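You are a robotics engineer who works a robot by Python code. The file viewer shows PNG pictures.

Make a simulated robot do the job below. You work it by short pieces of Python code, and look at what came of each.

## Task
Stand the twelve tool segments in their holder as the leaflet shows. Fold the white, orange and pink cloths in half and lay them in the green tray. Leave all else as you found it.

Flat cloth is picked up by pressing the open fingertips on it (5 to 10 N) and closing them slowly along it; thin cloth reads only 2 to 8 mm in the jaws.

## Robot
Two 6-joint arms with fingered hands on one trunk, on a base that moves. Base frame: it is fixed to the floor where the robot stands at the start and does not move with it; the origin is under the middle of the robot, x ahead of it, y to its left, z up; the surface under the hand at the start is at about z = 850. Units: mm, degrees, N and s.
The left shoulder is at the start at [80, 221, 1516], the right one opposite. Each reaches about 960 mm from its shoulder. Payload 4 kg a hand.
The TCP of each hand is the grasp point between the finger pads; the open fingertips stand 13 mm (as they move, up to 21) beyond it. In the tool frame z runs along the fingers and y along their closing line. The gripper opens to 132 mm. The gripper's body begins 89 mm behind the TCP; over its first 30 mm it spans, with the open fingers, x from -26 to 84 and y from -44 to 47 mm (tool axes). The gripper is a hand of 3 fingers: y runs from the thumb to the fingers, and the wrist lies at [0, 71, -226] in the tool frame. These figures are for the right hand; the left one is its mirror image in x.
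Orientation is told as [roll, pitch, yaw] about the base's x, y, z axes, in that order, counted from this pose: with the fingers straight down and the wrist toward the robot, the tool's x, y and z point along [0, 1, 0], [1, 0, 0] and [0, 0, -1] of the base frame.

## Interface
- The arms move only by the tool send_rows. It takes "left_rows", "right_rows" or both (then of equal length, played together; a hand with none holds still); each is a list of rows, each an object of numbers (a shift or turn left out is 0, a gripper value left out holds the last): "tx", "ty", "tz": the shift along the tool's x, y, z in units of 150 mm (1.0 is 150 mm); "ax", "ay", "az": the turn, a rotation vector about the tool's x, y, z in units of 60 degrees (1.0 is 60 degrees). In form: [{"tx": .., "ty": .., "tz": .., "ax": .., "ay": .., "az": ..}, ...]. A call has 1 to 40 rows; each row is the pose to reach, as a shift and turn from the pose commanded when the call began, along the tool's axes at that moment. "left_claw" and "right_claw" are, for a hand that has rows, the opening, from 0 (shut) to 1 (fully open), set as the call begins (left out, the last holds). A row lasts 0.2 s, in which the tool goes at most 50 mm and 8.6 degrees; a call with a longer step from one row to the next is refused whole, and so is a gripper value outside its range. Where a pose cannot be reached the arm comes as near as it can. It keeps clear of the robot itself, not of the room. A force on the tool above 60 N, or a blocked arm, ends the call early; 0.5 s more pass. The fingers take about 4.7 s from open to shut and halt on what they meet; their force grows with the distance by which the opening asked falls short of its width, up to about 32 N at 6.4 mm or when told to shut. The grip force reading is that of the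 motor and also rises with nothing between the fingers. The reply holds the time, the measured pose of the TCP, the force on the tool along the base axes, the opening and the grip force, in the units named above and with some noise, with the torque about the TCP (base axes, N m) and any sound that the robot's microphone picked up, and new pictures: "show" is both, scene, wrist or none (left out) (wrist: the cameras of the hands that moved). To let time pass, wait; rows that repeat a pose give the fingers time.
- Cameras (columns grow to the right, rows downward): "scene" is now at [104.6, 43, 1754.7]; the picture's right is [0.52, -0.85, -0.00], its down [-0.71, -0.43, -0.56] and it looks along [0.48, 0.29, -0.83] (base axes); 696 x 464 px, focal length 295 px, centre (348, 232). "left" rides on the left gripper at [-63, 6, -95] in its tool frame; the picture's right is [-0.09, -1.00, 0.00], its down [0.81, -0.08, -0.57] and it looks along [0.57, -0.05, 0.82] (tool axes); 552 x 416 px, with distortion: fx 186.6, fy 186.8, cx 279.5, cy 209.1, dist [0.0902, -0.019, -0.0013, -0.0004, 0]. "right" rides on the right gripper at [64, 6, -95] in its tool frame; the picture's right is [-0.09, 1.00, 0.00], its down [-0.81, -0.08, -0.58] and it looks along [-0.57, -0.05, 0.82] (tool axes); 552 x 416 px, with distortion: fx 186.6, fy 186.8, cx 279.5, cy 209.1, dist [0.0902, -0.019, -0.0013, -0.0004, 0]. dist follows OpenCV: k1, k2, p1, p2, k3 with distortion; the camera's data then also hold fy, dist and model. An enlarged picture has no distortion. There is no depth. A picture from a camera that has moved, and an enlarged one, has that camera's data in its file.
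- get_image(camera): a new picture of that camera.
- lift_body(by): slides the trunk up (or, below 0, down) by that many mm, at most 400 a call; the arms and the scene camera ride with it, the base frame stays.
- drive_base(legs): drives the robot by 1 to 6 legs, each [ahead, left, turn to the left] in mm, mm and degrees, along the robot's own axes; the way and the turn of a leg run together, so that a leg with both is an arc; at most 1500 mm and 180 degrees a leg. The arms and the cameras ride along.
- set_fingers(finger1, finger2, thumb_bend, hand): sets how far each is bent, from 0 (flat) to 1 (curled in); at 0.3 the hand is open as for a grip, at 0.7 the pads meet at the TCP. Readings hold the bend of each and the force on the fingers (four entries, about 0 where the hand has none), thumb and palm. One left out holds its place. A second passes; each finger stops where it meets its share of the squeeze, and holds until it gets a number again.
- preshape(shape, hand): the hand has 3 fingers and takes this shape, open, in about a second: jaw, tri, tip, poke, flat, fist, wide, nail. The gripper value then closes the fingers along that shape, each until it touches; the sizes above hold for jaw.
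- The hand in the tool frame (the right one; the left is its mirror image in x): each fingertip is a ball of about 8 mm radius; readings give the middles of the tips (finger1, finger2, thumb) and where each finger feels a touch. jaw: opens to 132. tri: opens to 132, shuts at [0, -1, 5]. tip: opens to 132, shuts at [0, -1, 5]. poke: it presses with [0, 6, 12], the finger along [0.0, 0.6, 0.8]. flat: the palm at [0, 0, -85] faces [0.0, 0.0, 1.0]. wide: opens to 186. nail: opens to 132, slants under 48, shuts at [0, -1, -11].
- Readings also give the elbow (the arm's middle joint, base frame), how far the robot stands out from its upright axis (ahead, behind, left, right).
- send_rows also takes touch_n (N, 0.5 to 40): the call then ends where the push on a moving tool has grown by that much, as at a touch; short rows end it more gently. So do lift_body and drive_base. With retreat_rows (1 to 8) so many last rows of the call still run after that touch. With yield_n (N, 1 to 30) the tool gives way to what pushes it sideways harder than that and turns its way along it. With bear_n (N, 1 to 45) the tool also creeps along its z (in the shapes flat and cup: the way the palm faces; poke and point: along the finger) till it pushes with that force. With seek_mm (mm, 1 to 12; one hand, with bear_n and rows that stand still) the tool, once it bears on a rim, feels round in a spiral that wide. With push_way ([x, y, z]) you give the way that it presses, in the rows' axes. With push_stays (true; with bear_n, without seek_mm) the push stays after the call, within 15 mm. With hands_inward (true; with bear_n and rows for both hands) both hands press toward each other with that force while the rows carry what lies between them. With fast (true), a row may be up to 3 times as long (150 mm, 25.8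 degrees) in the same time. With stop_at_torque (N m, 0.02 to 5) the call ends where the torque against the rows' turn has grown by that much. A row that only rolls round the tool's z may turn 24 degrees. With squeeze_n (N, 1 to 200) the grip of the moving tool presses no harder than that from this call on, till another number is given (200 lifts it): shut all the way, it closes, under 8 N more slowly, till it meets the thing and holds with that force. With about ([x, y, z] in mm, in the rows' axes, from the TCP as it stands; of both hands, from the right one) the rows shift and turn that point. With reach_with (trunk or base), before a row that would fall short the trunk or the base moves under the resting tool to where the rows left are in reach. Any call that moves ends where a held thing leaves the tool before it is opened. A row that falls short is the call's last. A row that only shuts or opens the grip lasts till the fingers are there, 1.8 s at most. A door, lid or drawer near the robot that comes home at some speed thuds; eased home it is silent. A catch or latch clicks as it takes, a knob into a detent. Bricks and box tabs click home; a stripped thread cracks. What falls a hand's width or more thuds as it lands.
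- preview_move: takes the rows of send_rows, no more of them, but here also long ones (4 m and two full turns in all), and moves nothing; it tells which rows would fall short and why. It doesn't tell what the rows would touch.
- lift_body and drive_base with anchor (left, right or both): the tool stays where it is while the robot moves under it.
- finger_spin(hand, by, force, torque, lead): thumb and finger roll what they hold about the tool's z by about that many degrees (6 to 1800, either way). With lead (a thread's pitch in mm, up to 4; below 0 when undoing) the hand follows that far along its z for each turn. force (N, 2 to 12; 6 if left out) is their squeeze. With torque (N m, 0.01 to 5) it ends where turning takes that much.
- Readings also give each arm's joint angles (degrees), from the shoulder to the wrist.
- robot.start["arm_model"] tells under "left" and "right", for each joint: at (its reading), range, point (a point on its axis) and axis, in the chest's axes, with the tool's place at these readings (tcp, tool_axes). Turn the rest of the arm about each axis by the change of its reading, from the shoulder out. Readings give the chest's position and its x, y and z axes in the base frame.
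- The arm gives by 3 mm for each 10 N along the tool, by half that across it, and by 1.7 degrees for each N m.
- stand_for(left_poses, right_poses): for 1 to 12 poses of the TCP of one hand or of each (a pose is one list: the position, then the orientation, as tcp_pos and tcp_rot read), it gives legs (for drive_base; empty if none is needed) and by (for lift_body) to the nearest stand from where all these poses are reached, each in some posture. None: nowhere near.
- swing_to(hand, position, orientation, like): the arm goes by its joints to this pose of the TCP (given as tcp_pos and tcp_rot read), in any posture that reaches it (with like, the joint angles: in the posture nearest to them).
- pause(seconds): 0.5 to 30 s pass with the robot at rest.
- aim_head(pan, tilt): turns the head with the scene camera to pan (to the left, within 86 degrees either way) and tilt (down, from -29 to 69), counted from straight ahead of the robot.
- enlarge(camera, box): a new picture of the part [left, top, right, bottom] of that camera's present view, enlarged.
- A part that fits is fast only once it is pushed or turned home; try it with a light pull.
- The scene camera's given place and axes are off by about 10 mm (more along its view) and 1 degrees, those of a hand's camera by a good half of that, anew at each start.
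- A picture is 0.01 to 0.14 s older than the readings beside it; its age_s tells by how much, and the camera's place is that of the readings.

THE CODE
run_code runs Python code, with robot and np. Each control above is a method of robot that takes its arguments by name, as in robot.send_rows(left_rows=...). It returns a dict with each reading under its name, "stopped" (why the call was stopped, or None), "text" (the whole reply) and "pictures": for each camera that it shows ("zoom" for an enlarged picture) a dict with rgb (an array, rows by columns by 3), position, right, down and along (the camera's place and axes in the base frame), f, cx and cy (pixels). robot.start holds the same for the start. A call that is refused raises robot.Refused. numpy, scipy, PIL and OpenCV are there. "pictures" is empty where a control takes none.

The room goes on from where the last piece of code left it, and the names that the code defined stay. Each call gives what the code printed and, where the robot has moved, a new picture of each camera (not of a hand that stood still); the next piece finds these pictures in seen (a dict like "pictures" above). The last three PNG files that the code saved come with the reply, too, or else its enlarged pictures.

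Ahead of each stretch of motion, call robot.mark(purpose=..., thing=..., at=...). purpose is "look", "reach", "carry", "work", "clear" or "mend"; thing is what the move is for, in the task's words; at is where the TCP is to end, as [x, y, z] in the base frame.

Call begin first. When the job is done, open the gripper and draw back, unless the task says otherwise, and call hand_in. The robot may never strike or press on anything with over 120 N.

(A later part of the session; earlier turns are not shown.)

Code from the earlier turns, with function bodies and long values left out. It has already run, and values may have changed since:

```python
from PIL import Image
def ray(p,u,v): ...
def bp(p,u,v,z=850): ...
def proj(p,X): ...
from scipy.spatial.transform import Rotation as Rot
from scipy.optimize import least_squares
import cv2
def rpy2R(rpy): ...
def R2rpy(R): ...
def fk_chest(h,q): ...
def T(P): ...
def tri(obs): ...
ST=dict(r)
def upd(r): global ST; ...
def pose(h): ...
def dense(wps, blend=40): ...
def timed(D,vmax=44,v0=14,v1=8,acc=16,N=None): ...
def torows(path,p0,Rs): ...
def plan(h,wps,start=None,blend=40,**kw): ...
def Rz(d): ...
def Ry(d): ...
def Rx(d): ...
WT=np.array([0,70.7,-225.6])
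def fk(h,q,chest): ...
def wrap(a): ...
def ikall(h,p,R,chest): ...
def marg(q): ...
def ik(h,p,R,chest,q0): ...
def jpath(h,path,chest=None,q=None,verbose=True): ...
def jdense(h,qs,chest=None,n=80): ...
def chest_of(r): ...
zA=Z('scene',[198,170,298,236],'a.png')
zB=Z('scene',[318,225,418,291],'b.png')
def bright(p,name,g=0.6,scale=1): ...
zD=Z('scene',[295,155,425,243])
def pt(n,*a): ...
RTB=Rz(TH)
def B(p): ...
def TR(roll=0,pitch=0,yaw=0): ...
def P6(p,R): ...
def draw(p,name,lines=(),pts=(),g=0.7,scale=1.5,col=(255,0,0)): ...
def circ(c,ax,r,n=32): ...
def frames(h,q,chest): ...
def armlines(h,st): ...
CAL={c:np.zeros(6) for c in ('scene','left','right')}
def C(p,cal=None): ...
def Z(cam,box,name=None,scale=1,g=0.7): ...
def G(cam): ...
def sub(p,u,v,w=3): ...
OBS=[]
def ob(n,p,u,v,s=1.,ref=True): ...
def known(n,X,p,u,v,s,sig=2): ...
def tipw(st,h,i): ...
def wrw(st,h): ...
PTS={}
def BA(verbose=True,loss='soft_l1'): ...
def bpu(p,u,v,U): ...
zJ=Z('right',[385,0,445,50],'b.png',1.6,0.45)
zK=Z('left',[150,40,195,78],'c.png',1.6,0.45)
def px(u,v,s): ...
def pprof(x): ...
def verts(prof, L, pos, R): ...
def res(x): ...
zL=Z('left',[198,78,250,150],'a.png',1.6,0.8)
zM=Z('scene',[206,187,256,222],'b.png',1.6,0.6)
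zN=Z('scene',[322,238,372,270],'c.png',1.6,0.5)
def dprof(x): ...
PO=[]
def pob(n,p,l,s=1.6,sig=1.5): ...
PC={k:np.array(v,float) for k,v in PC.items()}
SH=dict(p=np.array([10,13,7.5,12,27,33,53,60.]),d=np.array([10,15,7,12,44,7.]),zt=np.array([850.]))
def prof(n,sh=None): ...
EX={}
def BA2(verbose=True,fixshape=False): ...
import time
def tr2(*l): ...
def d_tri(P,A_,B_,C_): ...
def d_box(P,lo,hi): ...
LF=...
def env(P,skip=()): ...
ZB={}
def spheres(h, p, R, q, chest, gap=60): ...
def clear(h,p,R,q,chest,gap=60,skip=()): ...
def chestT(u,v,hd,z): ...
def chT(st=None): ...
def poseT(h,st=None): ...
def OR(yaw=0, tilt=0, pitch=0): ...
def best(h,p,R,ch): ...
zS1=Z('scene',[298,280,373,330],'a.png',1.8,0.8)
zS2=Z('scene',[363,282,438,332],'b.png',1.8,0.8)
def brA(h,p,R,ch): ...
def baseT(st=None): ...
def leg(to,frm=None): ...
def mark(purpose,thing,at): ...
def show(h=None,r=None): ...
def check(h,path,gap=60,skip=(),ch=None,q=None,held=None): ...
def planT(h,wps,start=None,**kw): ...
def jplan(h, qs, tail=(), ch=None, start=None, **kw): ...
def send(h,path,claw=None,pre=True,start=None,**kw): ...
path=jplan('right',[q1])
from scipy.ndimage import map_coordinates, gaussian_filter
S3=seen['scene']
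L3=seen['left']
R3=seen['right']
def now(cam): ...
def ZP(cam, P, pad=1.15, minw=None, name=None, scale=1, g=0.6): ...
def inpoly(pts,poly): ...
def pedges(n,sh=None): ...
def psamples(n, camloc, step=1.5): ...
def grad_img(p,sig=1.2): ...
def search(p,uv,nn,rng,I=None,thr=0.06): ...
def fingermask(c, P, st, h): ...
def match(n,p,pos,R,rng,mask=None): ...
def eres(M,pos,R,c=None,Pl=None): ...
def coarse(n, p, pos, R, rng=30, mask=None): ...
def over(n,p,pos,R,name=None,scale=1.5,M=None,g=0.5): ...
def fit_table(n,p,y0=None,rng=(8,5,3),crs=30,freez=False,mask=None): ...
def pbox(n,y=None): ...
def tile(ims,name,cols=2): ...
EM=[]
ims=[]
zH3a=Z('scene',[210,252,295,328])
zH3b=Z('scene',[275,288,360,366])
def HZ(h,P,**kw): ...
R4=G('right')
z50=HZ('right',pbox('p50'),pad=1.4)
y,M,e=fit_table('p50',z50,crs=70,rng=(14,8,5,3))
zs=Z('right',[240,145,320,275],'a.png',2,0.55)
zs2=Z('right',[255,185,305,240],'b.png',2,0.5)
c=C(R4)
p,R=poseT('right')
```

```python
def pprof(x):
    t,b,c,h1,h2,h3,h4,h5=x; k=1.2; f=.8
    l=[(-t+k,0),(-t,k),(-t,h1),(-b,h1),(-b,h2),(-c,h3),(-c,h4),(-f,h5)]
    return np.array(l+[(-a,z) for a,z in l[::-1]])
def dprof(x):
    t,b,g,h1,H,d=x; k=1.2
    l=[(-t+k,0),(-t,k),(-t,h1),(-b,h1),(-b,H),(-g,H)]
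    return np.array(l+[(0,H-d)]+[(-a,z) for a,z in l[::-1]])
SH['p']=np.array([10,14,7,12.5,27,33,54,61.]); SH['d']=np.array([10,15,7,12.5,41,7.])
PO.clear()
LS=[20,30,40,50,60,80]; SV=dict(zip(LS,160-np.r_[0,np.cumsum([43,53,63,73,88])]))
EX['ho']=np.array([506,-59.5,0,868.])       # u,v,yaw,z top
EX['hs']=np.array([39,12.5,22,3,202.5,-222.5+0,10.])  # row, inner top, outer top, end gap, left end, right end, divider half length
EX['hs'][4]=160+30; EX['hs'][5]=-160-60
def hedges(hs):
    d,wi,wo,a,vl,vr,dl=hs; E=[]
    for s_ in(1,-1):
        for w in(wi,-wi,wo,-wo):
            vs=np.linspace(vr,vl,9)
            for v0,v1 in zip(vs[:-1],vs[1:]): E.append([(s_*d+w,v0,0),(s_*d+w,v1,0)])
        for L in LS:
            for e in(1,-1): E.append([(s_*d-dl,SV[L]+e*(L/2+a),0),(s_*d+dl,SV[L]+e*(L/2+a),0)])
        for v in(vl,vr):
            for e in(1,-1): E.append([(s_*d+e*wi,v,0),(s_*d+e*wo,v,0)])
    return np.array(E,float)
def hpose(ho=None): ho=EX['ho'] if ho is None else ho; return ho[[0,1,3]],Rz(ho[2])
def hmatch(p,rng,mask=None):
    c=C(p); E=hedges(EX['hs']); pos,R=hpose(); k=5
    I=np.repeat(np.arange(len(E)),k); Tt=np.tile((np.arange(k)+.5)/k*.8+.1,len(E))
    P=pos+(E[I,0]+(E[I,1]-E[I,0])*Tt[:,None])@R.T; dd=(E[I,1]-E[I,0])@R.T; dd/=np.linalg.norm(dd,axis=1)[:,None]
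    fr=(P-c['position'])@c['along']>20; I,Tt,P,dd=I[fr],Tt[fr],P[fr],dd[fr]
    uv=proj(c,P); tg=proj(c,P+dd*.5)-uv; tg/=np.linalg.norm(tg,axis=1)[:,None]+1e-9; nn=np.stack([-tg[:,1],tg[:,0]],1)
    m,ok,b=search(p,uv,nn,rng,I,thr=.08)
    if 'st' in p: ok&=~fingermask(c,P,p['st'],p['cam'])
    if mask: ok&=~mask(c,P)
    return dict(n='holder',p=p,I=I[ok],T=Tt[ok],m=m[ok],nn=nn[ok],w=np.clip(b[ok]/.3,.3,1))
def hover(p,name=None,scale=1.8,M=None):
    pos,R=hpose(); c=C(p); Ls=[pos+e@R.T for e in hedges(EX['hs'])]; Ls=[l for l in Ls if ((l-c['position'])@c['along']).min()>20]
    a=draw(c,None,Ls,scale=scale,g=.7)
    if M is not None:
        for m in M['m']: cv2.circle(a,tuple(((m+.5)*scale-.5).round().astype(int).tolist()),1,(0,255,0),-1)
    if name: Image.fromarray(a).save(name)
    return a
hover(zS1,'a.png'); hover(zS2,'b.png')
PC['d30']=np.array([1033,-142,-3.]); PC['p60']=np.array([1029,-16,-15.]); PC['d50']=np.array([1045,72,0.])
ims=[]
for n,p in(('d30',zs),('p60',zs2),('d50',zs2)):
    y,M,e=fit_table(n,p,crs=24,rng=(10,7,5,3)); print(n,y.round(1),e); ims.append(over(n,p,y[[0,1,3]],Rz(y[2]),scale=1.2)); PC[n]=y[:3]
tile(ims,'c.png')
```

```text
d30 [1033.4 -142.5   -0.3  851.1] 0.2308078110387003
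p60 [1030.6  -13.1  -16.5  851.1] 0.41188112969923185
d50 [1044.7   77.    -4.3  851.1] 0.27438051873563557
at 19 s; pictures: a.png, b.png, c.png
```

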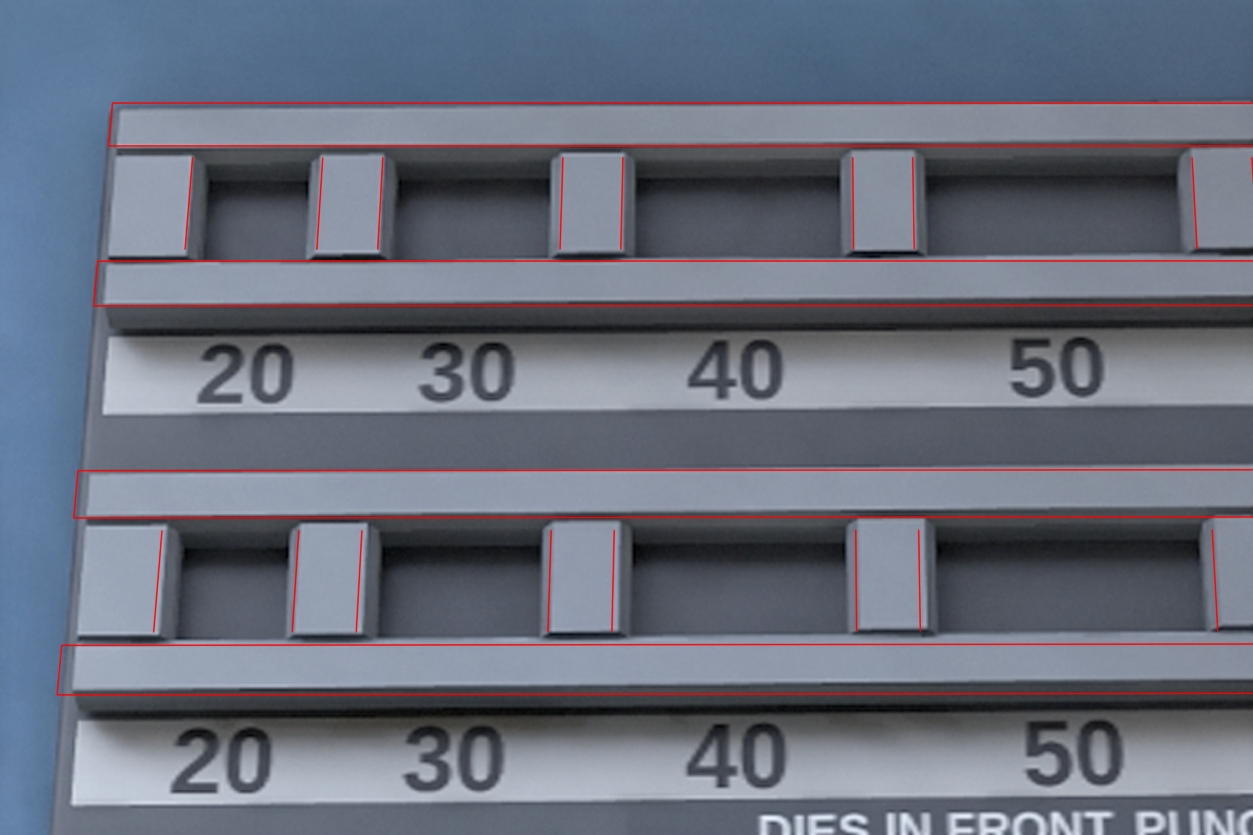

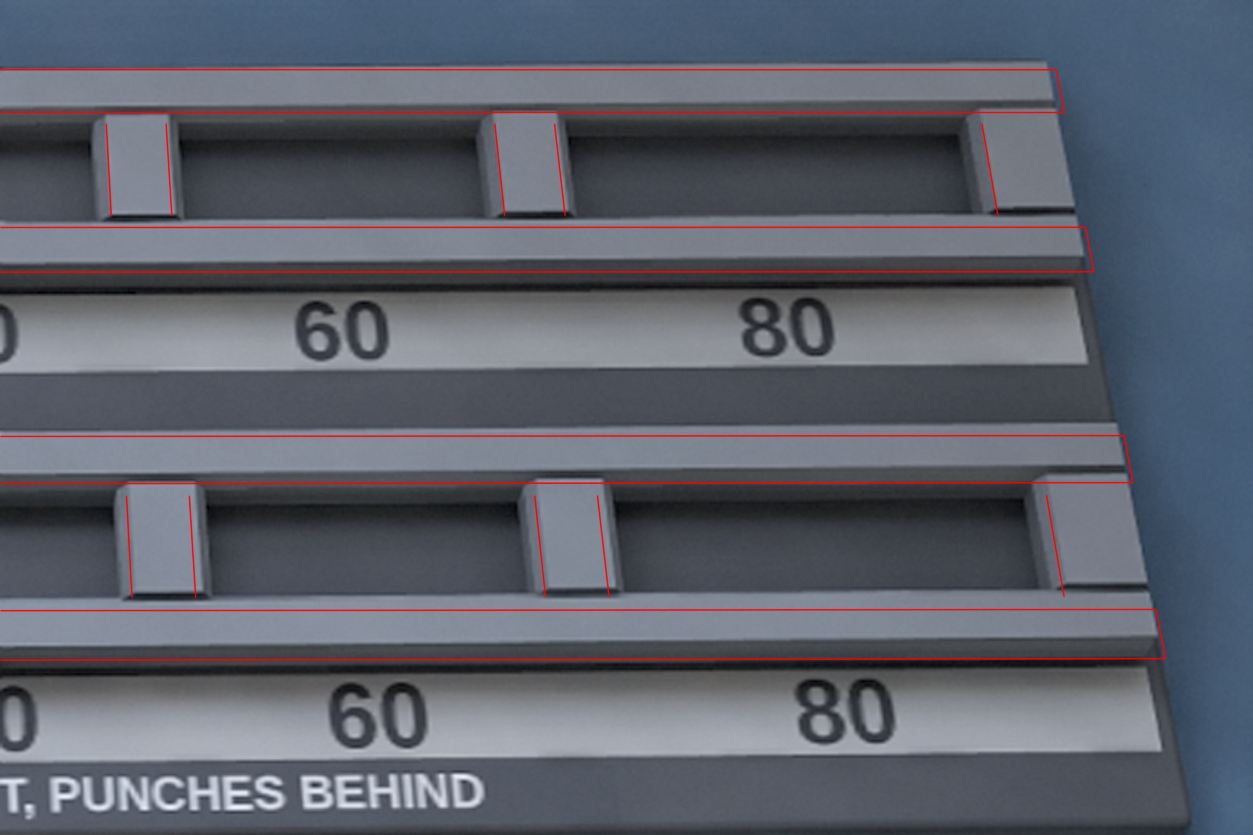

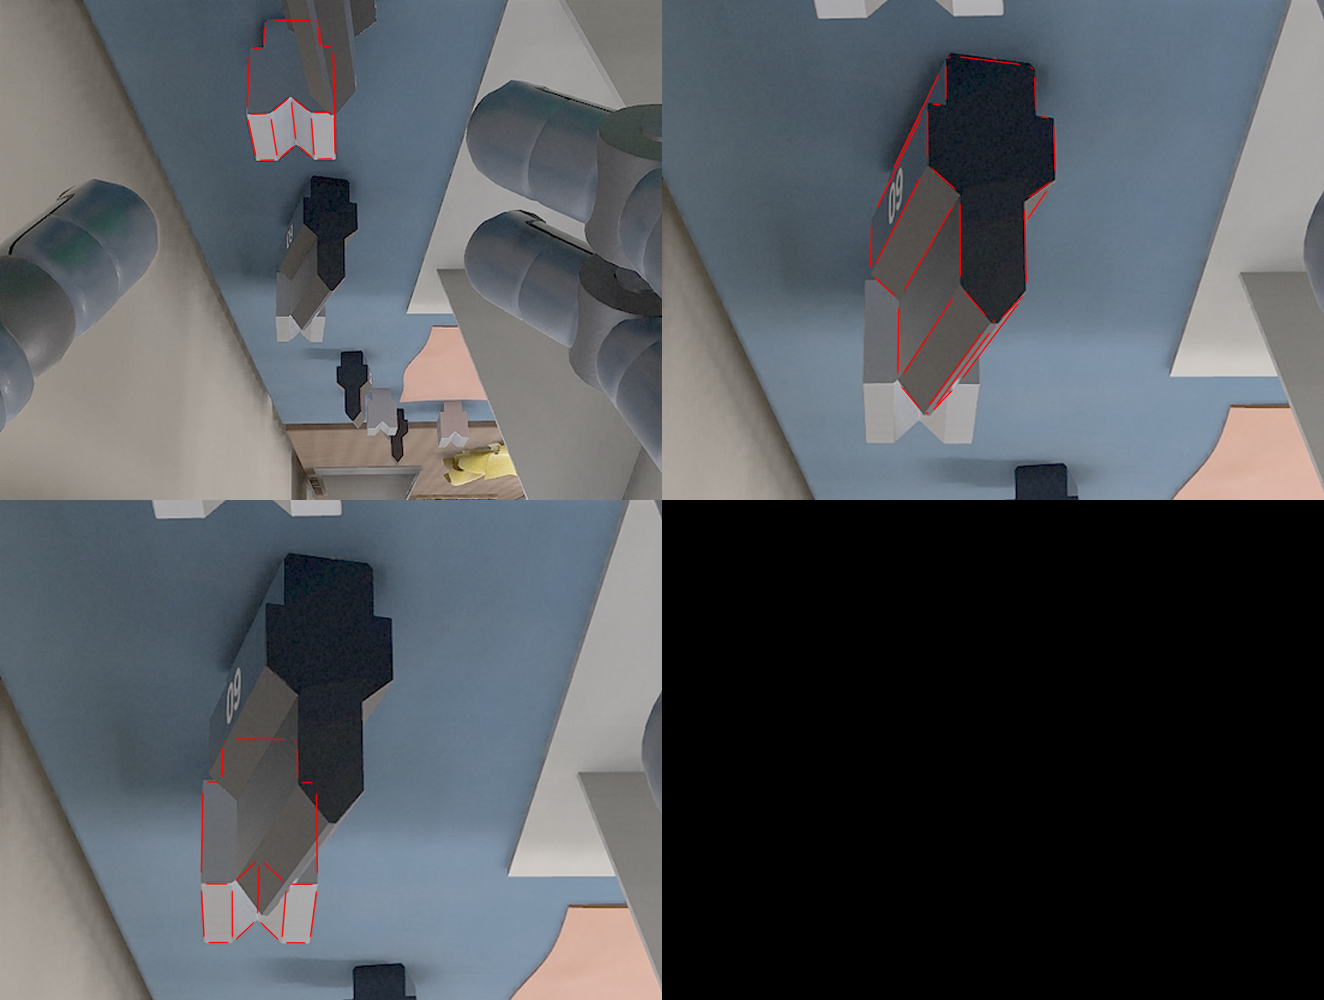

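```python
VIEW={}
def vkey(p): return (p['cam'],)+tuple(np.round(np.array(p['position'])/4).astype(int).tolist())
def vk(p):
    if '_vk' not in p:
        for k,(pos,al) in VPOS.items():
            if k[0]==p['cam'] and np.linalg.norm(pos-p['position'])<1.2 and np.linalg.norm(al-p['along'])<.005: p['_vk']=k; break
        else:
            k=(p['cam'],len(VPOS)); VPOS[k]=(np.array(p['position']),np.array(p['along'])); VIEW[k]=np.zeros(6); p['_vk']=k
    return p['_vk']
VPOS={}
def Cx(p,x):
    if '_M' not in p:
        M=np.array([p['right'],p['down'],p['along']]).T; u,s,vt=np.linalg.svd(M); p['_M']=RTB.T@u@vt; p['_o']=RTB.T@np.array(p['position'])
    M=p['_M']; M2=M@cv2.Rodrigues(np.radians(x[3:]))[0]
    q={k:p[k] for k in('rgb','f','cx','cy','fy','dist','cam') if k in p}; q['position']=p['_o']+M@x[:3]; q['right'],q['down'],q['along']=M2.T
    return q
def C(p,cal=None): return Cx(p,CAL[p['cam']]+VIEW[vk(p)])
def solve(blocks,iters=8,free=None):
    # blocks: (keys, fn, robust scale); key=(dict,name)
    keys={}
    for ks,f,sc in blocks:
        for k in ks:
            if free is None or free(k): keys.setdefault(k,None)
    o=0
    for k in keys: n=len(DD[k[0]][k[1]]); keys[k]=slice(o,o+n); o+=n
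    for it in range(iters):
        H=np.zeros((o,o)); g=np.zeros(o)
        for ks,f,sc in blocks:
            if not any(k in keys for k in ks): continue
            a=[DD[k[0]][k[1]].astype(float).copy() for k in ks]; r0=f(*a); J=[];ix=[]
            if len(r0)==0: continue
            for k,x in zip(ks,a):
                if k not in keys: continue
                for i in range(len(x)):
                    x[i]+=1e-3; J.append((f(*a)-r0)/1e-3); x[i]-=1e-3; ix.append(keys[k].start+i)
            J=np.array(J).T; w=np.ones(len(r0)) if sc is None else 1/(1+(r0/sc)**2)
            H[np.ix_(ix,ix)]+=J.T@(J*w[:,None]); g[ix]+=J.T@(w*r0)
        dx=-np.linalg.solve(H+1e-3*np.eye(o),g)
        for k,s_ in keys.items(): DD[k[0]][k[1]]=DD[k[0]][k[1]]+dx[s_]
        if np.abs(dx).max()<.01: break
    sd=np.sqrt(np.diag(np.linalg.inv(H+1e-6*np.eye(o)))); return {k:sd[s_] for k,s_ in keys.items()}
HP={}  # in-hand poses
PC0={} # poses of the segments where they stood
DD=dict(cal=CAL,view=VIEW,pt=PTS,pc=PC,sh=SH,ex=EX,hp=HP)
for n in PC: PC[n]=np.array(PC[n],float)
def pedges(n,sh=None):
    pr=prof(n,sh); L=int(n[1:3])/2; k=len(pr); V=np.zeros((2,k,3)); V[:,:,0]=pr[:,0]; V[:,:,2]=pr[:,1]; V[0,:,1]=-L; V[1,:,1]=L; W=np.roll(V,-1,1)
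    return np.stack([np.stack([V[0],V[1]],1),np.stack([V[0],W[0]],1),np.stack([V[1],W[1]],1)],1).reshape(-1,2,3)
def pblock(M):
    n,p=M['n'],M['p']; sg=2.
    def f(cal,vw,y,sh,zt):
        E=pedges(n,{n[0]:sh}); Pl=E[M['I'],0]+(E[M['I'],1]-E[M['I'],0])*M['T'][:,None]
        return eres(M,np.array([y[0],y[1],zt[0]]),Rz(y[2]),Cx(p,cal+vw),Pl)/sg
    return ([('cal',p['cam']),('view',vk(p)),('pc',M.get('key',n)),('sh',n[0]),('sh','zt')],f,.6)
def hblock(M):
    p=M['p']; sg=2.
    def f(cal,vw,ho,hs):
        E=hedges(hs); Pl=E[M['I'],0]+(E[M['I'],1]-E[M['I'],0])*M['T'][:,None]
        return eres(M,*hpose(ho),Cx(p,cal+vw),Pl)/sg
    return ([('cal',p['cam']),('view',vk(p)),('ex','ho'),('ex','hs')],f,.5)
def priors():
    bl=[]
    for c in CAL: bl.append(([('cal',c)],lambda x,c=c:x/(np.array([7,7,10,.8,.8,.8])*(1 if c=='scene' else .55)),None))
    for k in VIEW: bl.append(([('view',k)],lambda x,k=k:x/(np.array([.4,.4,.4,.04,.04,.04]) if k[0]=='scene' else np.array([.5,.5,.5,.1,.1,.1])),None))
    bl.append(([('sh','zt')],lambda z:(z-850)/5,None))
    bl.append(([('sh','p'),('sh','d')],lambda a,b:np.r_[(a[0]-b[0])/.05,(a[3]-b[3])/.05,(a-[10,14,7,12.5,27,33,54,61])/1,(b-[10,15,7,12.5,41,7])/1],None))
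    bl.append(([('ex','hs')],lambda x:(x-[39,12.5,22,2.5,188,-218,10])/np.array([3,3,3,2,5,5,.01]),None))
    return bl
def oblocks():
    bl=[]
    for n,p,u,v,s_ in OBS:
        if n[0]=='k' or n in('lfTL',): continue
        bl.append(([('cal',p['cam']),('view',vk(p)),('pt',n)],lambda cal,vw,X,p=p,u=u,v=v,s_=s_:(proj(Cx(p,cal+vw),X)[0]-[u,v])/s_,1.5))
    return bl
PV=[(M['n'],M['p']) for M in EM]+[('p30',zK),('p50',zJ),('d60',zM),('d40',zM),('p20',zM),('d60',zL),('d40',zL),('d20',zN),('p40',zN),('p80',zB),('p30',zA),('d30',zs),('p60',zs2),('d50',zs2),('p30',zs)]
HV=[zS1,zS2,zH3a,zH3b]
EX['ho'][2]=.55; EX['hs'][3:6]=[2.5,188,-218]
def GBA(rngs=(6,4,3),verbose=True,extra=()):
    for rg in rngs:
        Ms=[]
        for e in PV:
            n,p=e[:2]; key=e[2] if len(e)>2 else n
            M=match(n,p,np.r_[PC[key][:2],SH['zt']],Rz(PC[key][2]),rg); M['key']=key; Ms.append(M)
        Hs=[hmatch(p,min(rg,4),p.get('mask')) for p in HV]
        bl=[pblock(M) for M in Ms]+[hblock(M) for M in Hs]; nb=len(bl)
        bl+=oblocks()+[b for f in extra for b in f(rg)]+priors(); sd=solve(bl,4)
    if verbose:
        for k in sd:
            if k[0] in('cal','sh','ex','pc','hp'): print(k[1],DD[k[0]][k[1]].round(2),'+-',sd[k].round(2))
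        print([(M['n'],M['p']['cam'][0],float(np.median(np.abs(b[1](*[DD[k[0]][k[1]] for k in b[0]]))*2).round(2))) for M,b in zip(Ms+Hs,bl)])
        print({k:v.round(2).tolist() for k,v in VIEW.items() if np.abs(v/[1,1,1,.15,.15,.15]).max()>1})
t0=time.time(); GBA(); print(time.time()-t0)
tile([hover(p,scale=1.2) for p in HV],'a.png'); over('p50',z50,np.r_[PC['p50'][:2],SH['zt']],Rz(PC['p50'][2]),'b.png',2)
```

```text
scene [  0.08   4.36 -11.76  -0.3    0.46  -0.66] +- [1.81 1.28 1.8  0.05 0.08 0.11]
d80 [1031.27 -343.97    0.58] +- [1.31 1.02 0.26]
d [ 9.92 14.97  7.02 12.93 41.69  6.84] +- [0.06 0.04 0.05 0.1  0.09 0.12]
zt [850.29] +- [1.75]
p80 [ 689.34 -195.86   -6.53] +- [1.12 1.   0.17]
p [ 9.9  13.91  6.89 12.94 27.64 33.76 53.65 61.82] +- [0.06 0.05 0.04 0.1  0.11 0.12 0.11 0.1 ]
d20 [671.82 -54.59  16.02] +- [1.06 1.01 0.25]
p40 [700.13  35.56  -7.88] +- [1.06 0.99 0.19]
d60 [891.16 489.55   2.71] +- [1.6  1.   0.18]
d40 [975.53 418.46  -0.05] +- [1.53 1.01 0.22]
right [ 2.5  -0.77  1.63 -0.   -0.07  0.  ] +- [1.37 1.61 1.18 0.1  0.15 0.1 ]
p50 [1018.98 -209.93    5.63] +- [1.13 0.96 0.19]
left [ 2.62  0.82  5.83  0.3   0.21 -0.34] +- [1.69 1.5  2.28 0.16 0.17 0.11]
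p30 [1005.2   276.2     8.68] +- [1.36 1.   0.28]
p20 [954.52 506.99   0.53] +- [1.66 1.02 0.42]
d30 [1031.3  -143.24   -0.06] +- [1.08 1.02 0.47]
p60 [1028.04  -14.08  -16.22] +- [1.06 0.96 0.19]
d50 [1041.59   74.95   -4.11] +- [1.11 1.06 0.28]
ho [504.69 -59.45   0.66 869.85] +- [1.07 1.19 0.12 1.76]
hs [  38.33   10.78   22.43    2.56  188.08 -218.36   10.  ] +- [0.04 0.06 0.05 0.06 0.17 0.18 0.01]
[('d80', 's', 0.24), ('p80', 's', 0.26), ('d20', 's', 0.22), ('p40', 's', 0.32), ('d60', 's', 0.13), ('d40', 's', 0.24), ('p50', 'r', 0.3), ('p30', 'l', 0.49), ('p50', 'r', 0.38), ('d60', 's', 0.28), ('d40', 's', 0.29), ('p20', 's', 0.35), ('d60', 'l', 0.33), ('d40', 'l', 0.3), ('d20', 's', 0.26), ('p40', 's', 0.32), ('p80', 's', 0.37), ('p30', 's', 0.25), ('d30', 'r', 0.15), ('p60', 'r', 0.19), ('d50', 'r', 0.3), ('p30', 'r', 0.36), ('holder', 's', 0.35), ('holder', 's', 0.42), ('holder', 's', 0.47), ('holder', 's', 0.54)]
{}
2.279010534286499
at 19 s; pictures: a.png, b.png
```

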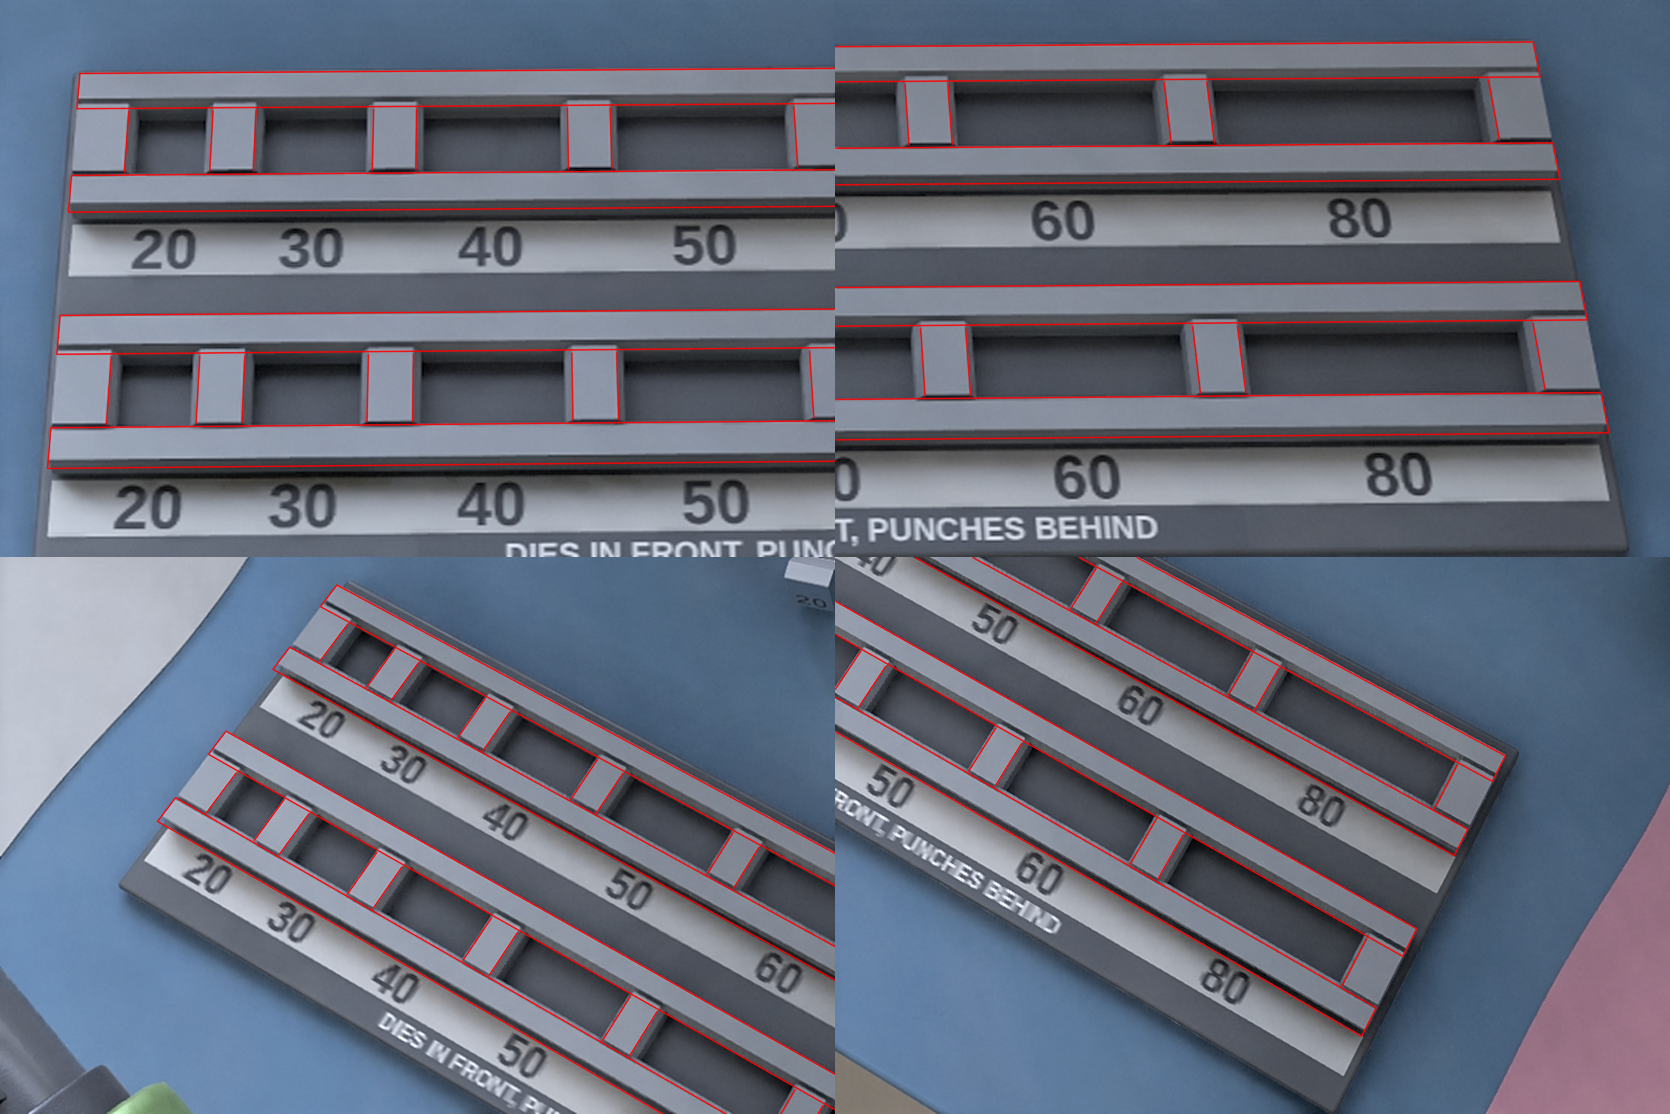

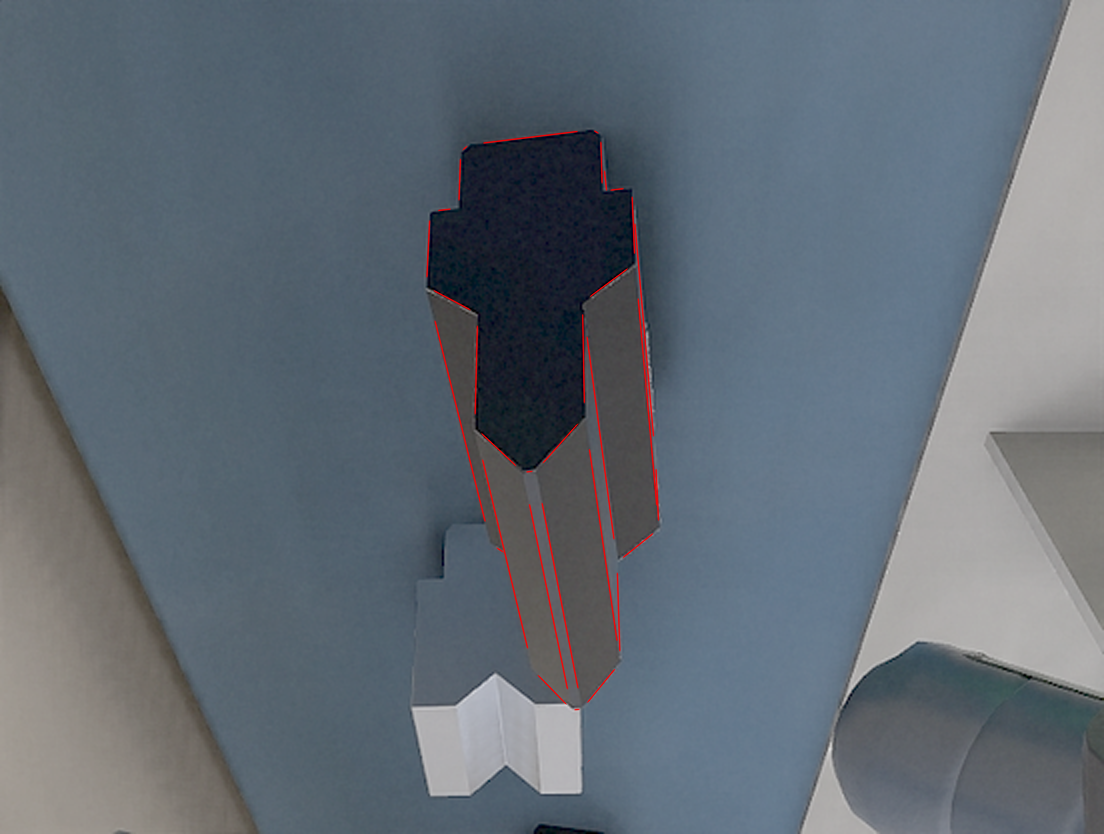

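```python
def spheres(h,p,R,q,chest,gap=60):
    sx=1 if h=='right' else -1
    _,_,(S_,E_,W_)=fk(h,q,chest); W=p+R@WT; R2_,R5,R6=frames(h,q,chest); ax=R2_[:,2]; j6=R5[:,1]; o=[]
    for t in np.linspace(.2,1,5): o.append(('upper',S_+(E_-S_)*t,55 if t<1 else 68))
    for d,r_ in((45,39),(70,38),(100,29),(130,29),(160,30),(195,38),(230,44),(270,50),(310,58)): o.append(('fore',W+ax*d,r_))
    for d in(-18,0,18): o.append(('wrist',W+j6*d,33))
    for d in(35,60,85): o.append(('flange',W-R6[:,2]*d,36))
    for y in(-18,0,20):
        for z in(-112,-135): o.append(('body',p+R@np.array([0,y,z]),29))
    o.append(('cam',p+R@np.array([68*sx,6,-103]),21)); o.append(('cam',p+R@np.array([40*sx,6,-125]),15))
    g=gap/2+8
    for x,s_ in((12,1),(-12,1),(0,-1)):
        kn=(52 if s_>0 else 57)+(gap-50)*.06; dj=g*.72+kn*.33
        for y,z,r_ in((g,5,8),((g+dj)/2,-7,8.5),(dj,-19,10),((dj+kn)/2,-34,10.5),(kn,-49,12.5),(kn-10,-70,13),(kn-20,-90,14)): o.append(('finger' if z<0 else 'tip',p+R@np.array([x,s_*y,z]),r_))
    return [a[0] for a in o],np.array([a[1] for a in o]),np.array([a[2] for a in o])
LF.update(TL=np.array([927.,157,1115]),TR=np.array([909.,-264,1115]))
def env(P,skip=()):
    D={}
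    D['leaf']=np.minimum(d_tri(P,LF['BR'],LF['BL'],LF['TL']),d_tri(P,LF['BR'],LF['TL'],LF['TR']))-3
    A_=lambda *a:np.array(a,float)
    D['stand']=np.minimum.reduce([d_tri(P,A_(765,-172,850),A_(945,-179,850),A_(895,-177,1085))-2,d_tri(P,A_(775,83,850),A_(957,76,850),A_(905,78,1085))-2,d_box(P,[770,-264,850],[965,160,854])])
    D['wall']=1114-P[:,0]
    D['frame']=np.minimum.reduce([d_box(P,[1084,-1150,1048],[1200,2000,1101]),d_box(P,[1084,-278,1048],[1200,-224,2500]),d_box(P,[1078,575,1048],[1200,650,2500])])
    D['table']=d_box(P,[340,-715,820],[1100,2000,851])
    D['tray']=d_box(P,[650,-660,850],[1000,-295,880])
    D['holder']=d_box(P,[412,-284,850],[572,134,870])
    for n,y in PC.items():
        if n in skip or len(n)>3: continue
        L=int(n[1:3])/2; z0=ZB.get(n,850); Q=(P-[y[0],y[1],z0])@Rz(y[2])
        D[n]=d_box(Q,[-15,-L,0],[15,L,42]) if n[0]=='d' else np.minimum(d_box(Q,[-14,-L,0],[14,L,31]),d_box(Q,[-7,-L,0],[7,L,62]))
    for k in skip: D.pop(k,None)
    return D
def grasp(n,yaw,tilt,pitch=0,hz=None):
    y=PC[n]; R=Rz(y[2])@OR(yaw,tilt,pitch); hz=hz or (45 if n[0]=='p' else 31)
    return np.array([y[0],y[1],SH['zt'][0]+hz])-R@np.array([0,-.6,4.6]),R
def hold(h,n=1,claw=None,**kw):
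    a={h+'_rows':[{} if False else dict(tx=0.,ty=0.,tz=0.,ax=0.,ay=0.,az=0.)]*n}
    if claw is not None: a[h+'_claw']=float(claw)
    r=upd(robot.send_rows(**a,**kw)); show(h); print('  tips',r[h+'_fingertips'],'ff',r[h+'_finger forces']); return r
pg,Rg=grasp('p50',180,30); print(pg)
path=planT('right',[(pg-Rg[:,2]*45,Rg),(pg,Rg)],vmax=28,v1=6,acc=8); check('right',path,45,skip=('table',))
mark('reach','punch 50',pg)
r=send('right',path,claw=0.30)
zg=HZ('right',pbox('p50'),pad=1.5); y,M,e=fit_table('p50',zg,crs=20,rng=(12,8,5,3)); print(y.round(2),e); over('p50',zg,y[[0,1,3]],Rz(y[2]),'b.png',M=M)
p,R=poseT('right'); print('piece in tool',R.T@(y[[0,1,3]]+[0,0,45]-p),ST['right_fingertips'])
```

```text
[1018.61259491 -212.2777331   899.2699825 ]
right n 6 dmax 690 margin 10.9 qend [  -5.   30.    0.   46.   18.  -30. -161.] min [  -5.   23.    0.   46.   14.  -46. -161.] max [  -1.   30.    0.   71.   18.  -30. -157.] maxstep 6.0
  clear [(7, 'frame', 'finger', 0), (11, 'p50', 'tip', 5), (23, 'wall', 'finger', 2), (33, 'leaf', 'wrist', 5), (78, 'd80', 'tip', 0)]
t 20.6 stopped None base [ 309.8 -383.9   20. ] chestz 1515.7
right [1018.5 -212.9  899.5] z [-0.048  0.495 -0.868] y [-0.995 -0.096 -0.   ] F [-0.3 -0.4  0.6] M [ 0.03 -0.04 -0.05] gap 38.4 grip 0.1 q [  -5.   30.    0.   46.   17.  -30. -161.]
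[1019.21 -209.74    5.46  850.3 ] 0.27434021121149205
piece in tool [-0.55011432 -1.04292468  5.15274277] [[10.9, 27.0, 4.9], [-11.9, 27.2, 4.7], [-0.6, -28.2, 3.9]]
at 21 s; pictures: scene, right, b.png
```

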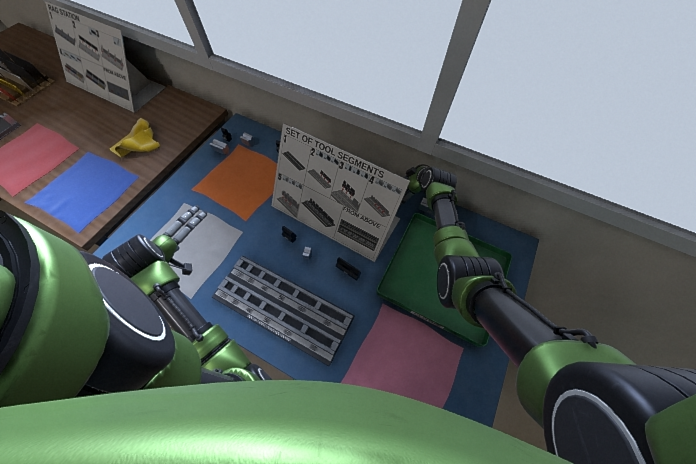

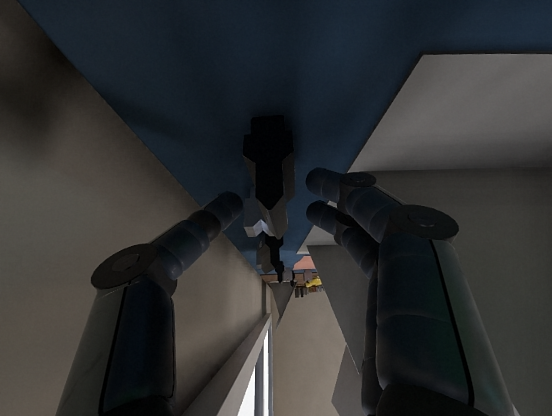

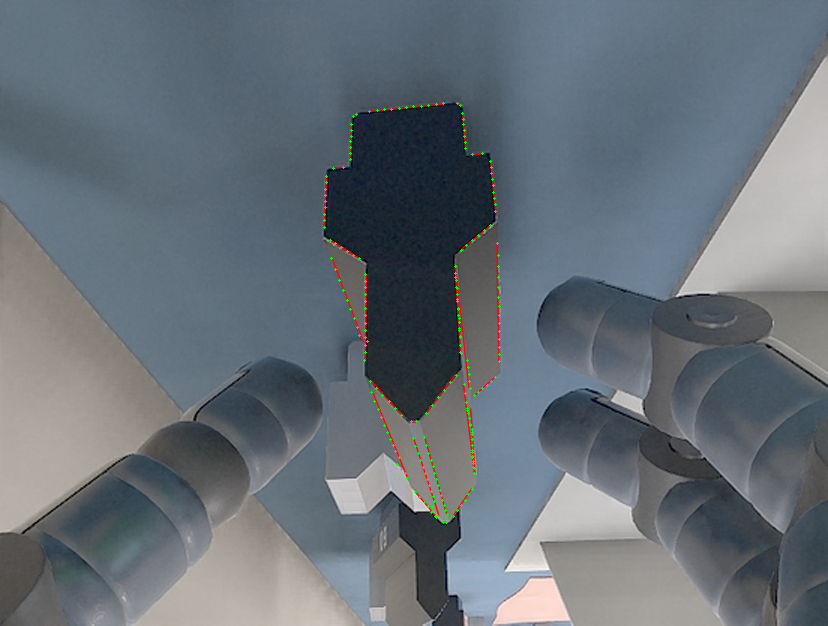

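```python
PV.append(('p50',zg,'p50_0')); PC['p50_0']=PC['p50'].copy(); PV[:]=[(e[0],e[1],'p50_0') if e[0]=='p50' else e for e in PV]
zg2=Z('right',[235,205,315,290]); zg2['st']=dict(ST)
r=hold('right',1,claw=0)
INH={}
def fit6(n,p,pos,R,rng=(16,10,6,4,3),prior=(8,8)):
    c=C(p); x=np.zeros(6); cen=np.array([0,0,35.])
    def ps(x):
        R2=R@Rot.from_rotvec(np.radians(x[3:])).as_matrix(); return pos+R@cen+x[:3]-R2@cen,R2
    for r_ in rng:
        M=match(n,p,*ps(x),r_)
        s=least_squares(lambda x:np.r_[eres(M,*ps(x),c),x[:3]/prior[0],x[3:]/prior[1]],x,loss='cauchy',f_scale=max(.8,r_/4)); x=s.x
    return (*ps(x),M,float(np.median(np.abs(s.fun))))
def inhand(h,n,init=None,name='b.png',**kw):
    p,R=poseT(h)
    if init is None: init=(p+R@INH[h][0],R@INH[h][1])
    z=HZ(h,verts(prof(n),int(n[1:3]),*init).reshape(-1,3),pad=1.35)
    pos,Rp,M,e=fit6(n,z,*init,**kw); over(n,z,pos,Rp,name,M=M)
    # use the picture's own camera pose for the hand-relative pose
    INH[h]=(R.T@(pos-p),R.T@Rp); 
    print('piece',pos.round(1),'rot(u,v,z)',Rot.from_matrix(Rp).as_rotvec(degrees=True).round(2),'e',round(e,2),len(M['I']),'| in tool',INH[h][0].round(1),Rot.from_matrix(INH[h][1]).as_rotvec(degrees=True).round(1))
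    return z
z=inhand('right','p50',(np.r_[PC['p50'][:2],SH['zt']],Rz(PC['p50'][2])))
```

```text
t 22.5 stopped None base [ 309.8 -383.9   20. ] chestz 1515.7
right [1017.4 -212.4  899.3] z [-0.053  0.493 -0.869] y [-0.995 -0.098  0.005] F [-3.  -0.4  1.6] M [ 0.02  0.09 -0.05] gap 9.9 grip 31.7 q [  -5.   31.    0.   46.   17.  -30. -160.]
  >> right_touch: [[14.4, 10.9, 9.9], [-11.4, 9.4, 4.2], [-0.1, -5.5, 2.4]]
  tips [[12.6, 14.3, 4.5], [-11.2, 13.7, 4.7], [-0.3, -10.4, 3.3]] ff [17.4, 16.5, 0.1, 0.0, 30.1, 0.1]
piece [1018.3 -210.8  848.9] rot(u,v,z) [-6.    1.75  5.89] e 0.85 120 | in tool [23.6 -1.4 44.5] [ 106.4 -106.1  -32.4]
at 23 s; pictures: scene, right, b.png
```

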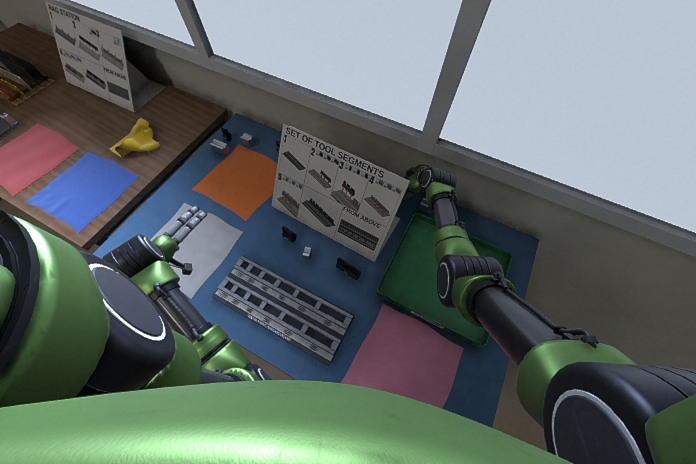

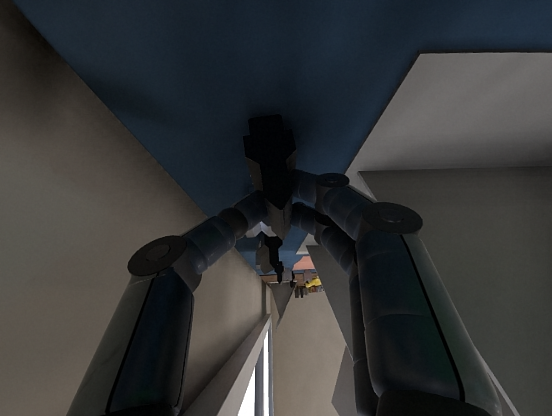

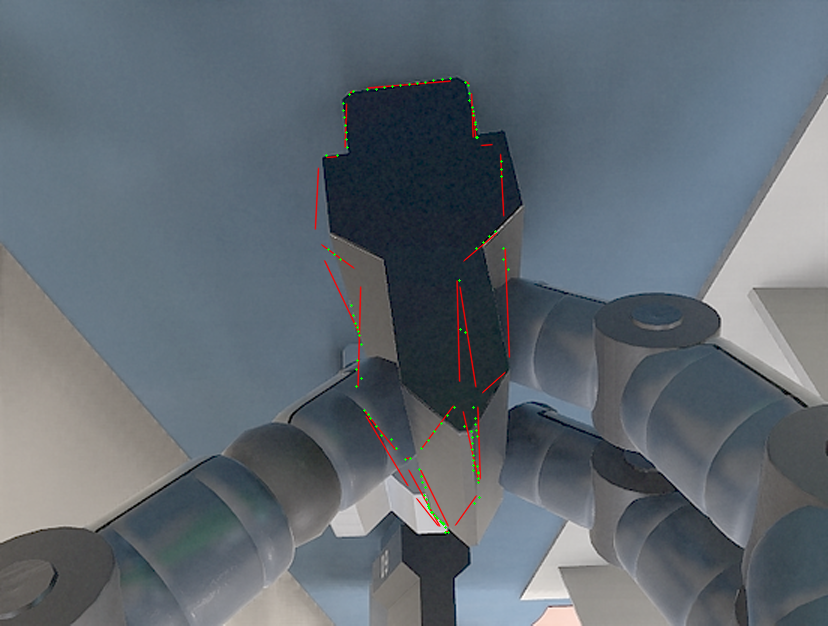

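```python
def score(n,p,pos,R):
    M=match(n,p,pos,R,3); e=np.abs(eres(M,pos,R)/M['w']); return float((M['w']*np.exp(-.5*(e/1.)**2)).sum())
def fit6m(n,p,pos,R,tilts=(-14,-9,-4.5,0,4.5,9,14),rolls=(0,),prior=(8,8),crs=24):
    c=C(p); out=[]; cen=np.array([0,0,40.])
    for t in tilts:
      for ro in rolls:
        R2=R@Ry(t)@Rx(ro); p2=pos+R@cen-R2@cen
        sft=coarse(n,p,p2,R2,crs); d=(p2+R2@cen-c['position'])@c['along']; p2=p2+(c['right']*sft[0]+c['down']*sft[1])*d/c['f']
        a=fit6(n,p,p2,R2,rng=(12,8,5,3),prior=prior); out.append((score(n,p,a[0],a[1]),a))
    out.sort(key=lambda x:-x[0]); a=out[0][1]; return fit6(n,p,a[0],a[1],rng=(5,3,3),prior=(20,20)),[round(o[0]) for o in out]
def inhand(h,n,init=None,name='b.png',**kw):
    p,R=poseT(h)
    if init is None: init=(p+R@INH[h][0],R@INH[h][1])
    z=HZ(h,verts(prof(n),int(n[1:3]),*init).reshape(-1,3),pad=1.35)
    (pos,Rp,M,e),sc=fit6m(n,z,*init,**kw); over(n,z,pos,Rp,name,M=M)
    INH[h]=(R.T@(pos-p),R.T@Rp)
    print('piece',pos.round(1),'rot(u,v,z)',Rot.from_matrix(Rp).as_rotvec(degrees=True).round(2),'e',round(e,2),len(M['I']),sc,'| in tool',INH[h][0].round(1),Rot.from_matrix(INH[h][1]).as_rotvec(degrees=True).round(1))
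    return z
t0=time.time(); z=inhand('right','p50',(np.r_[PC['p50'][:2],SH['zt']],Rz(PC['p50'][2]))); print(time.time()-t0)
```

```text
piece [1020.6 -210.3  851.3] rot(u,v,z) [ 0.33 -6.15  2.96] e 0.14 154 [139, 139, 139, 139, 56, 54, 49] | in tool [22.2 -3.6 42.5] [ 114.  -112.2  -37. ]
2.8402910232543945
at 23 s; pictures: b.png
```

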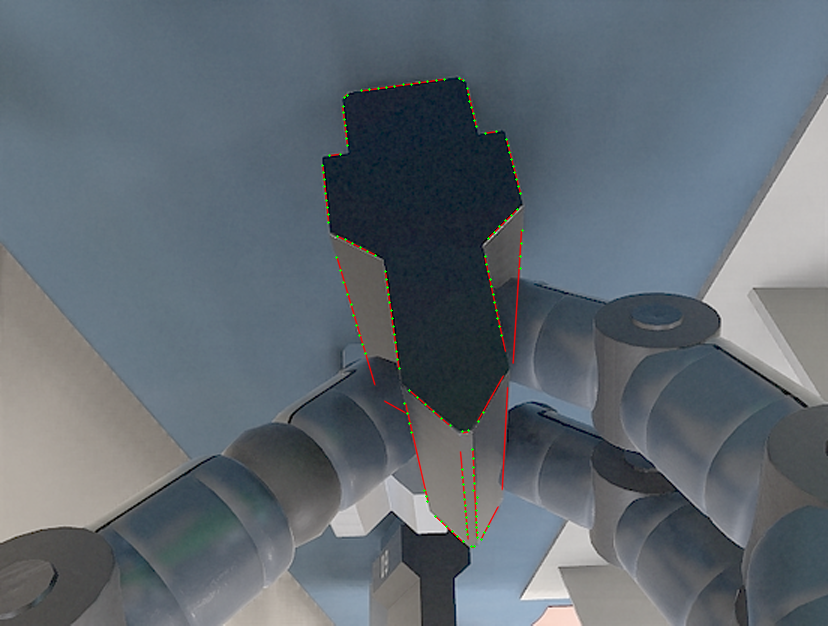

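```python
def slot(n):
    pos,R=hpose(); d=EX['hs'][0]*(1 if n[0]=='p' else -1); return pos+R@np.array([d,SV[int(n[1:3])],0]),R
def hand_for(h,pos,Rp,flip=False):
    t,Q=INH[h]; R=Rp@Q.T; return pos-R@t,R
def over_slot(h,n,dz,off=(0,0),flip=False):
    s_,R=slot(n); return hand_for(h,s_+R@np.array([off[0],off[1],dz]),R@Rz(180) if flip else R)
def check(h,path,gap=60,skip=(),ch=None,q=None,held=None):
    ch=ch or chT(); Qs,Dd=jpath(h,path,ch,q); worst={}
    for i,((p,R),q) in enumerate(zip(path,Qs)):
        cl=clear(h,p,R,q,ch,gap,tuple(skip)+((held,) if held else ()))[:5]
        if held:
            V=verts(prof(held),int(held[1:3]),p+R@INH[h][0],R@INH[h][1]); V=np.vstack([V[0],V[1],V.mean(0)])
            cl+=[(round(float(d.min())),k+'*','held') for k,d in env(V,(held,)).items()]
        for d,k,n in cl:
            if k not in worst or d<worst[k][0]: worst[k]=(d,k,n,i)
    print('  clear',sorted(worst.values())[:7]); return Qs
p0,Rc=poseT('right'); pe,Re=over_slot('right','p50',28); print(pe,R2rpy(Re))
wps=[(p0+[0,-8,35],Rc,15),(np.array([1008,-340,985.]),OR(174,30),70),(np.array([800,-385,1000.]),OR(168,28),110),(np.array([590,-270,1000.]),OR(175,28),110),(pe+[0,-25,35],Re,40),(pe,Re)]
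path=planT('right',wps,v0=8,acc=10); Qs=check('right',path,14,held='p50')
pv=robot.preview_move(right_rows=torows(path,*poseT('right'))); print(pv['text'][:300])
```

```text
[544.89636494 -59.77851207 945.88199493] [ -29.81371167   -6.45499547 -176.69345043]
right n 22 dmax 681 margin 12.6 qend [-64.   1.   0.  97. -32. -68. -83.] min [ -64.  -28.    0.   51.  -33.  -75. -159.] max [  6.  29.   0. 130.  16. -33. -83.] maxstep 12.0
  clear [(12, 'table*', 'held', 0), (13, 'frame', 'body', 1), (23, 'd80*', 'held', 3), (27, 'wall', 'finger', 0), (28, 'holder*', 'held', 21), (29, 'd30*', 'held', 0), (30, 'tray*', 'held', 2)]
every row is in reach
right fingertips at the last pose, as now bent (base frame): [[441.0, 303.0, 936.0], [428.0, 318.0, 948.0], [452.0, 327.0, 941.0]]
at 23 s; pictures: scene
```

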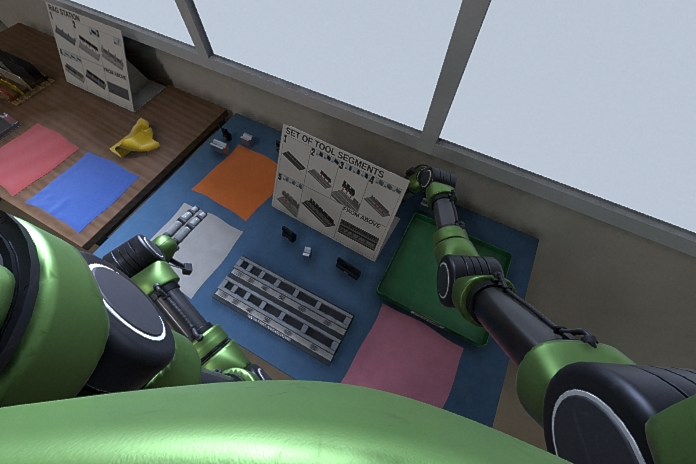

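```python
mark('carry','punch 50',over_slot('right','p50',-12)[0])
PC.pop('p50')
r=send('right',path)
z=inhand('right','p50',tilts=(-8,-4,0,4,8))
def heldmask(h,n):
    p,R=poseT(h); pos,Rp=p+R@INH[h][0],R@INH[h][1]; V=verts(prof(n),int(n[1:3]),pos,Rp).reshape(-1,3)
    def f(c,P):
        hull=cv2.convexHull(proj(c,V).astype(np.float32))
        return np.array([cv2.pointPolygonTest(hull,(float(a),float(b)),True)>-6 for a,b in proj(c,P)])
    return f
s_,_=slot('p50'); zh=HZ('right',s_+np.array([[-30,-85,0],[30,-85,0],[-100,0,0],[30,100,0],[-100,-60,0]]),pad=1.05); zh['mask']=heldmask('right','p50')
hover(zh,'a.png',2)
```

```text
t 27.9 stopped None base [ 309.8 -383.9   20. ] chestz 1515.7
right [545.2 -60.7 944.1] z [-0.121  0.495 -0.86 ] y [-0.993 -0.061  0.105] F [ 0.4  0.2 -3.9] M [-0.04  0.03 -0.01] gap 9.5 grip 32.1 q [-64.   1.   0.  96. -33. -68. -82.]
  >> right_touch: [[11.3, 8.7, 5.4], [-11.9, 8.9, 4.5], [0.0, -5.8, 4.5]]
piece [544.5 -58.5 895.8] rot(u,v,z) [ 0.44 -0.49  0.93] e 0.15 157 [139, 139, 71, 69, 57] | in tool [22.2 -4.4 42.7] [ 113.9 -112.4  -36.9]
at 28 s; pictures: scene, right, b.png, a.png
```

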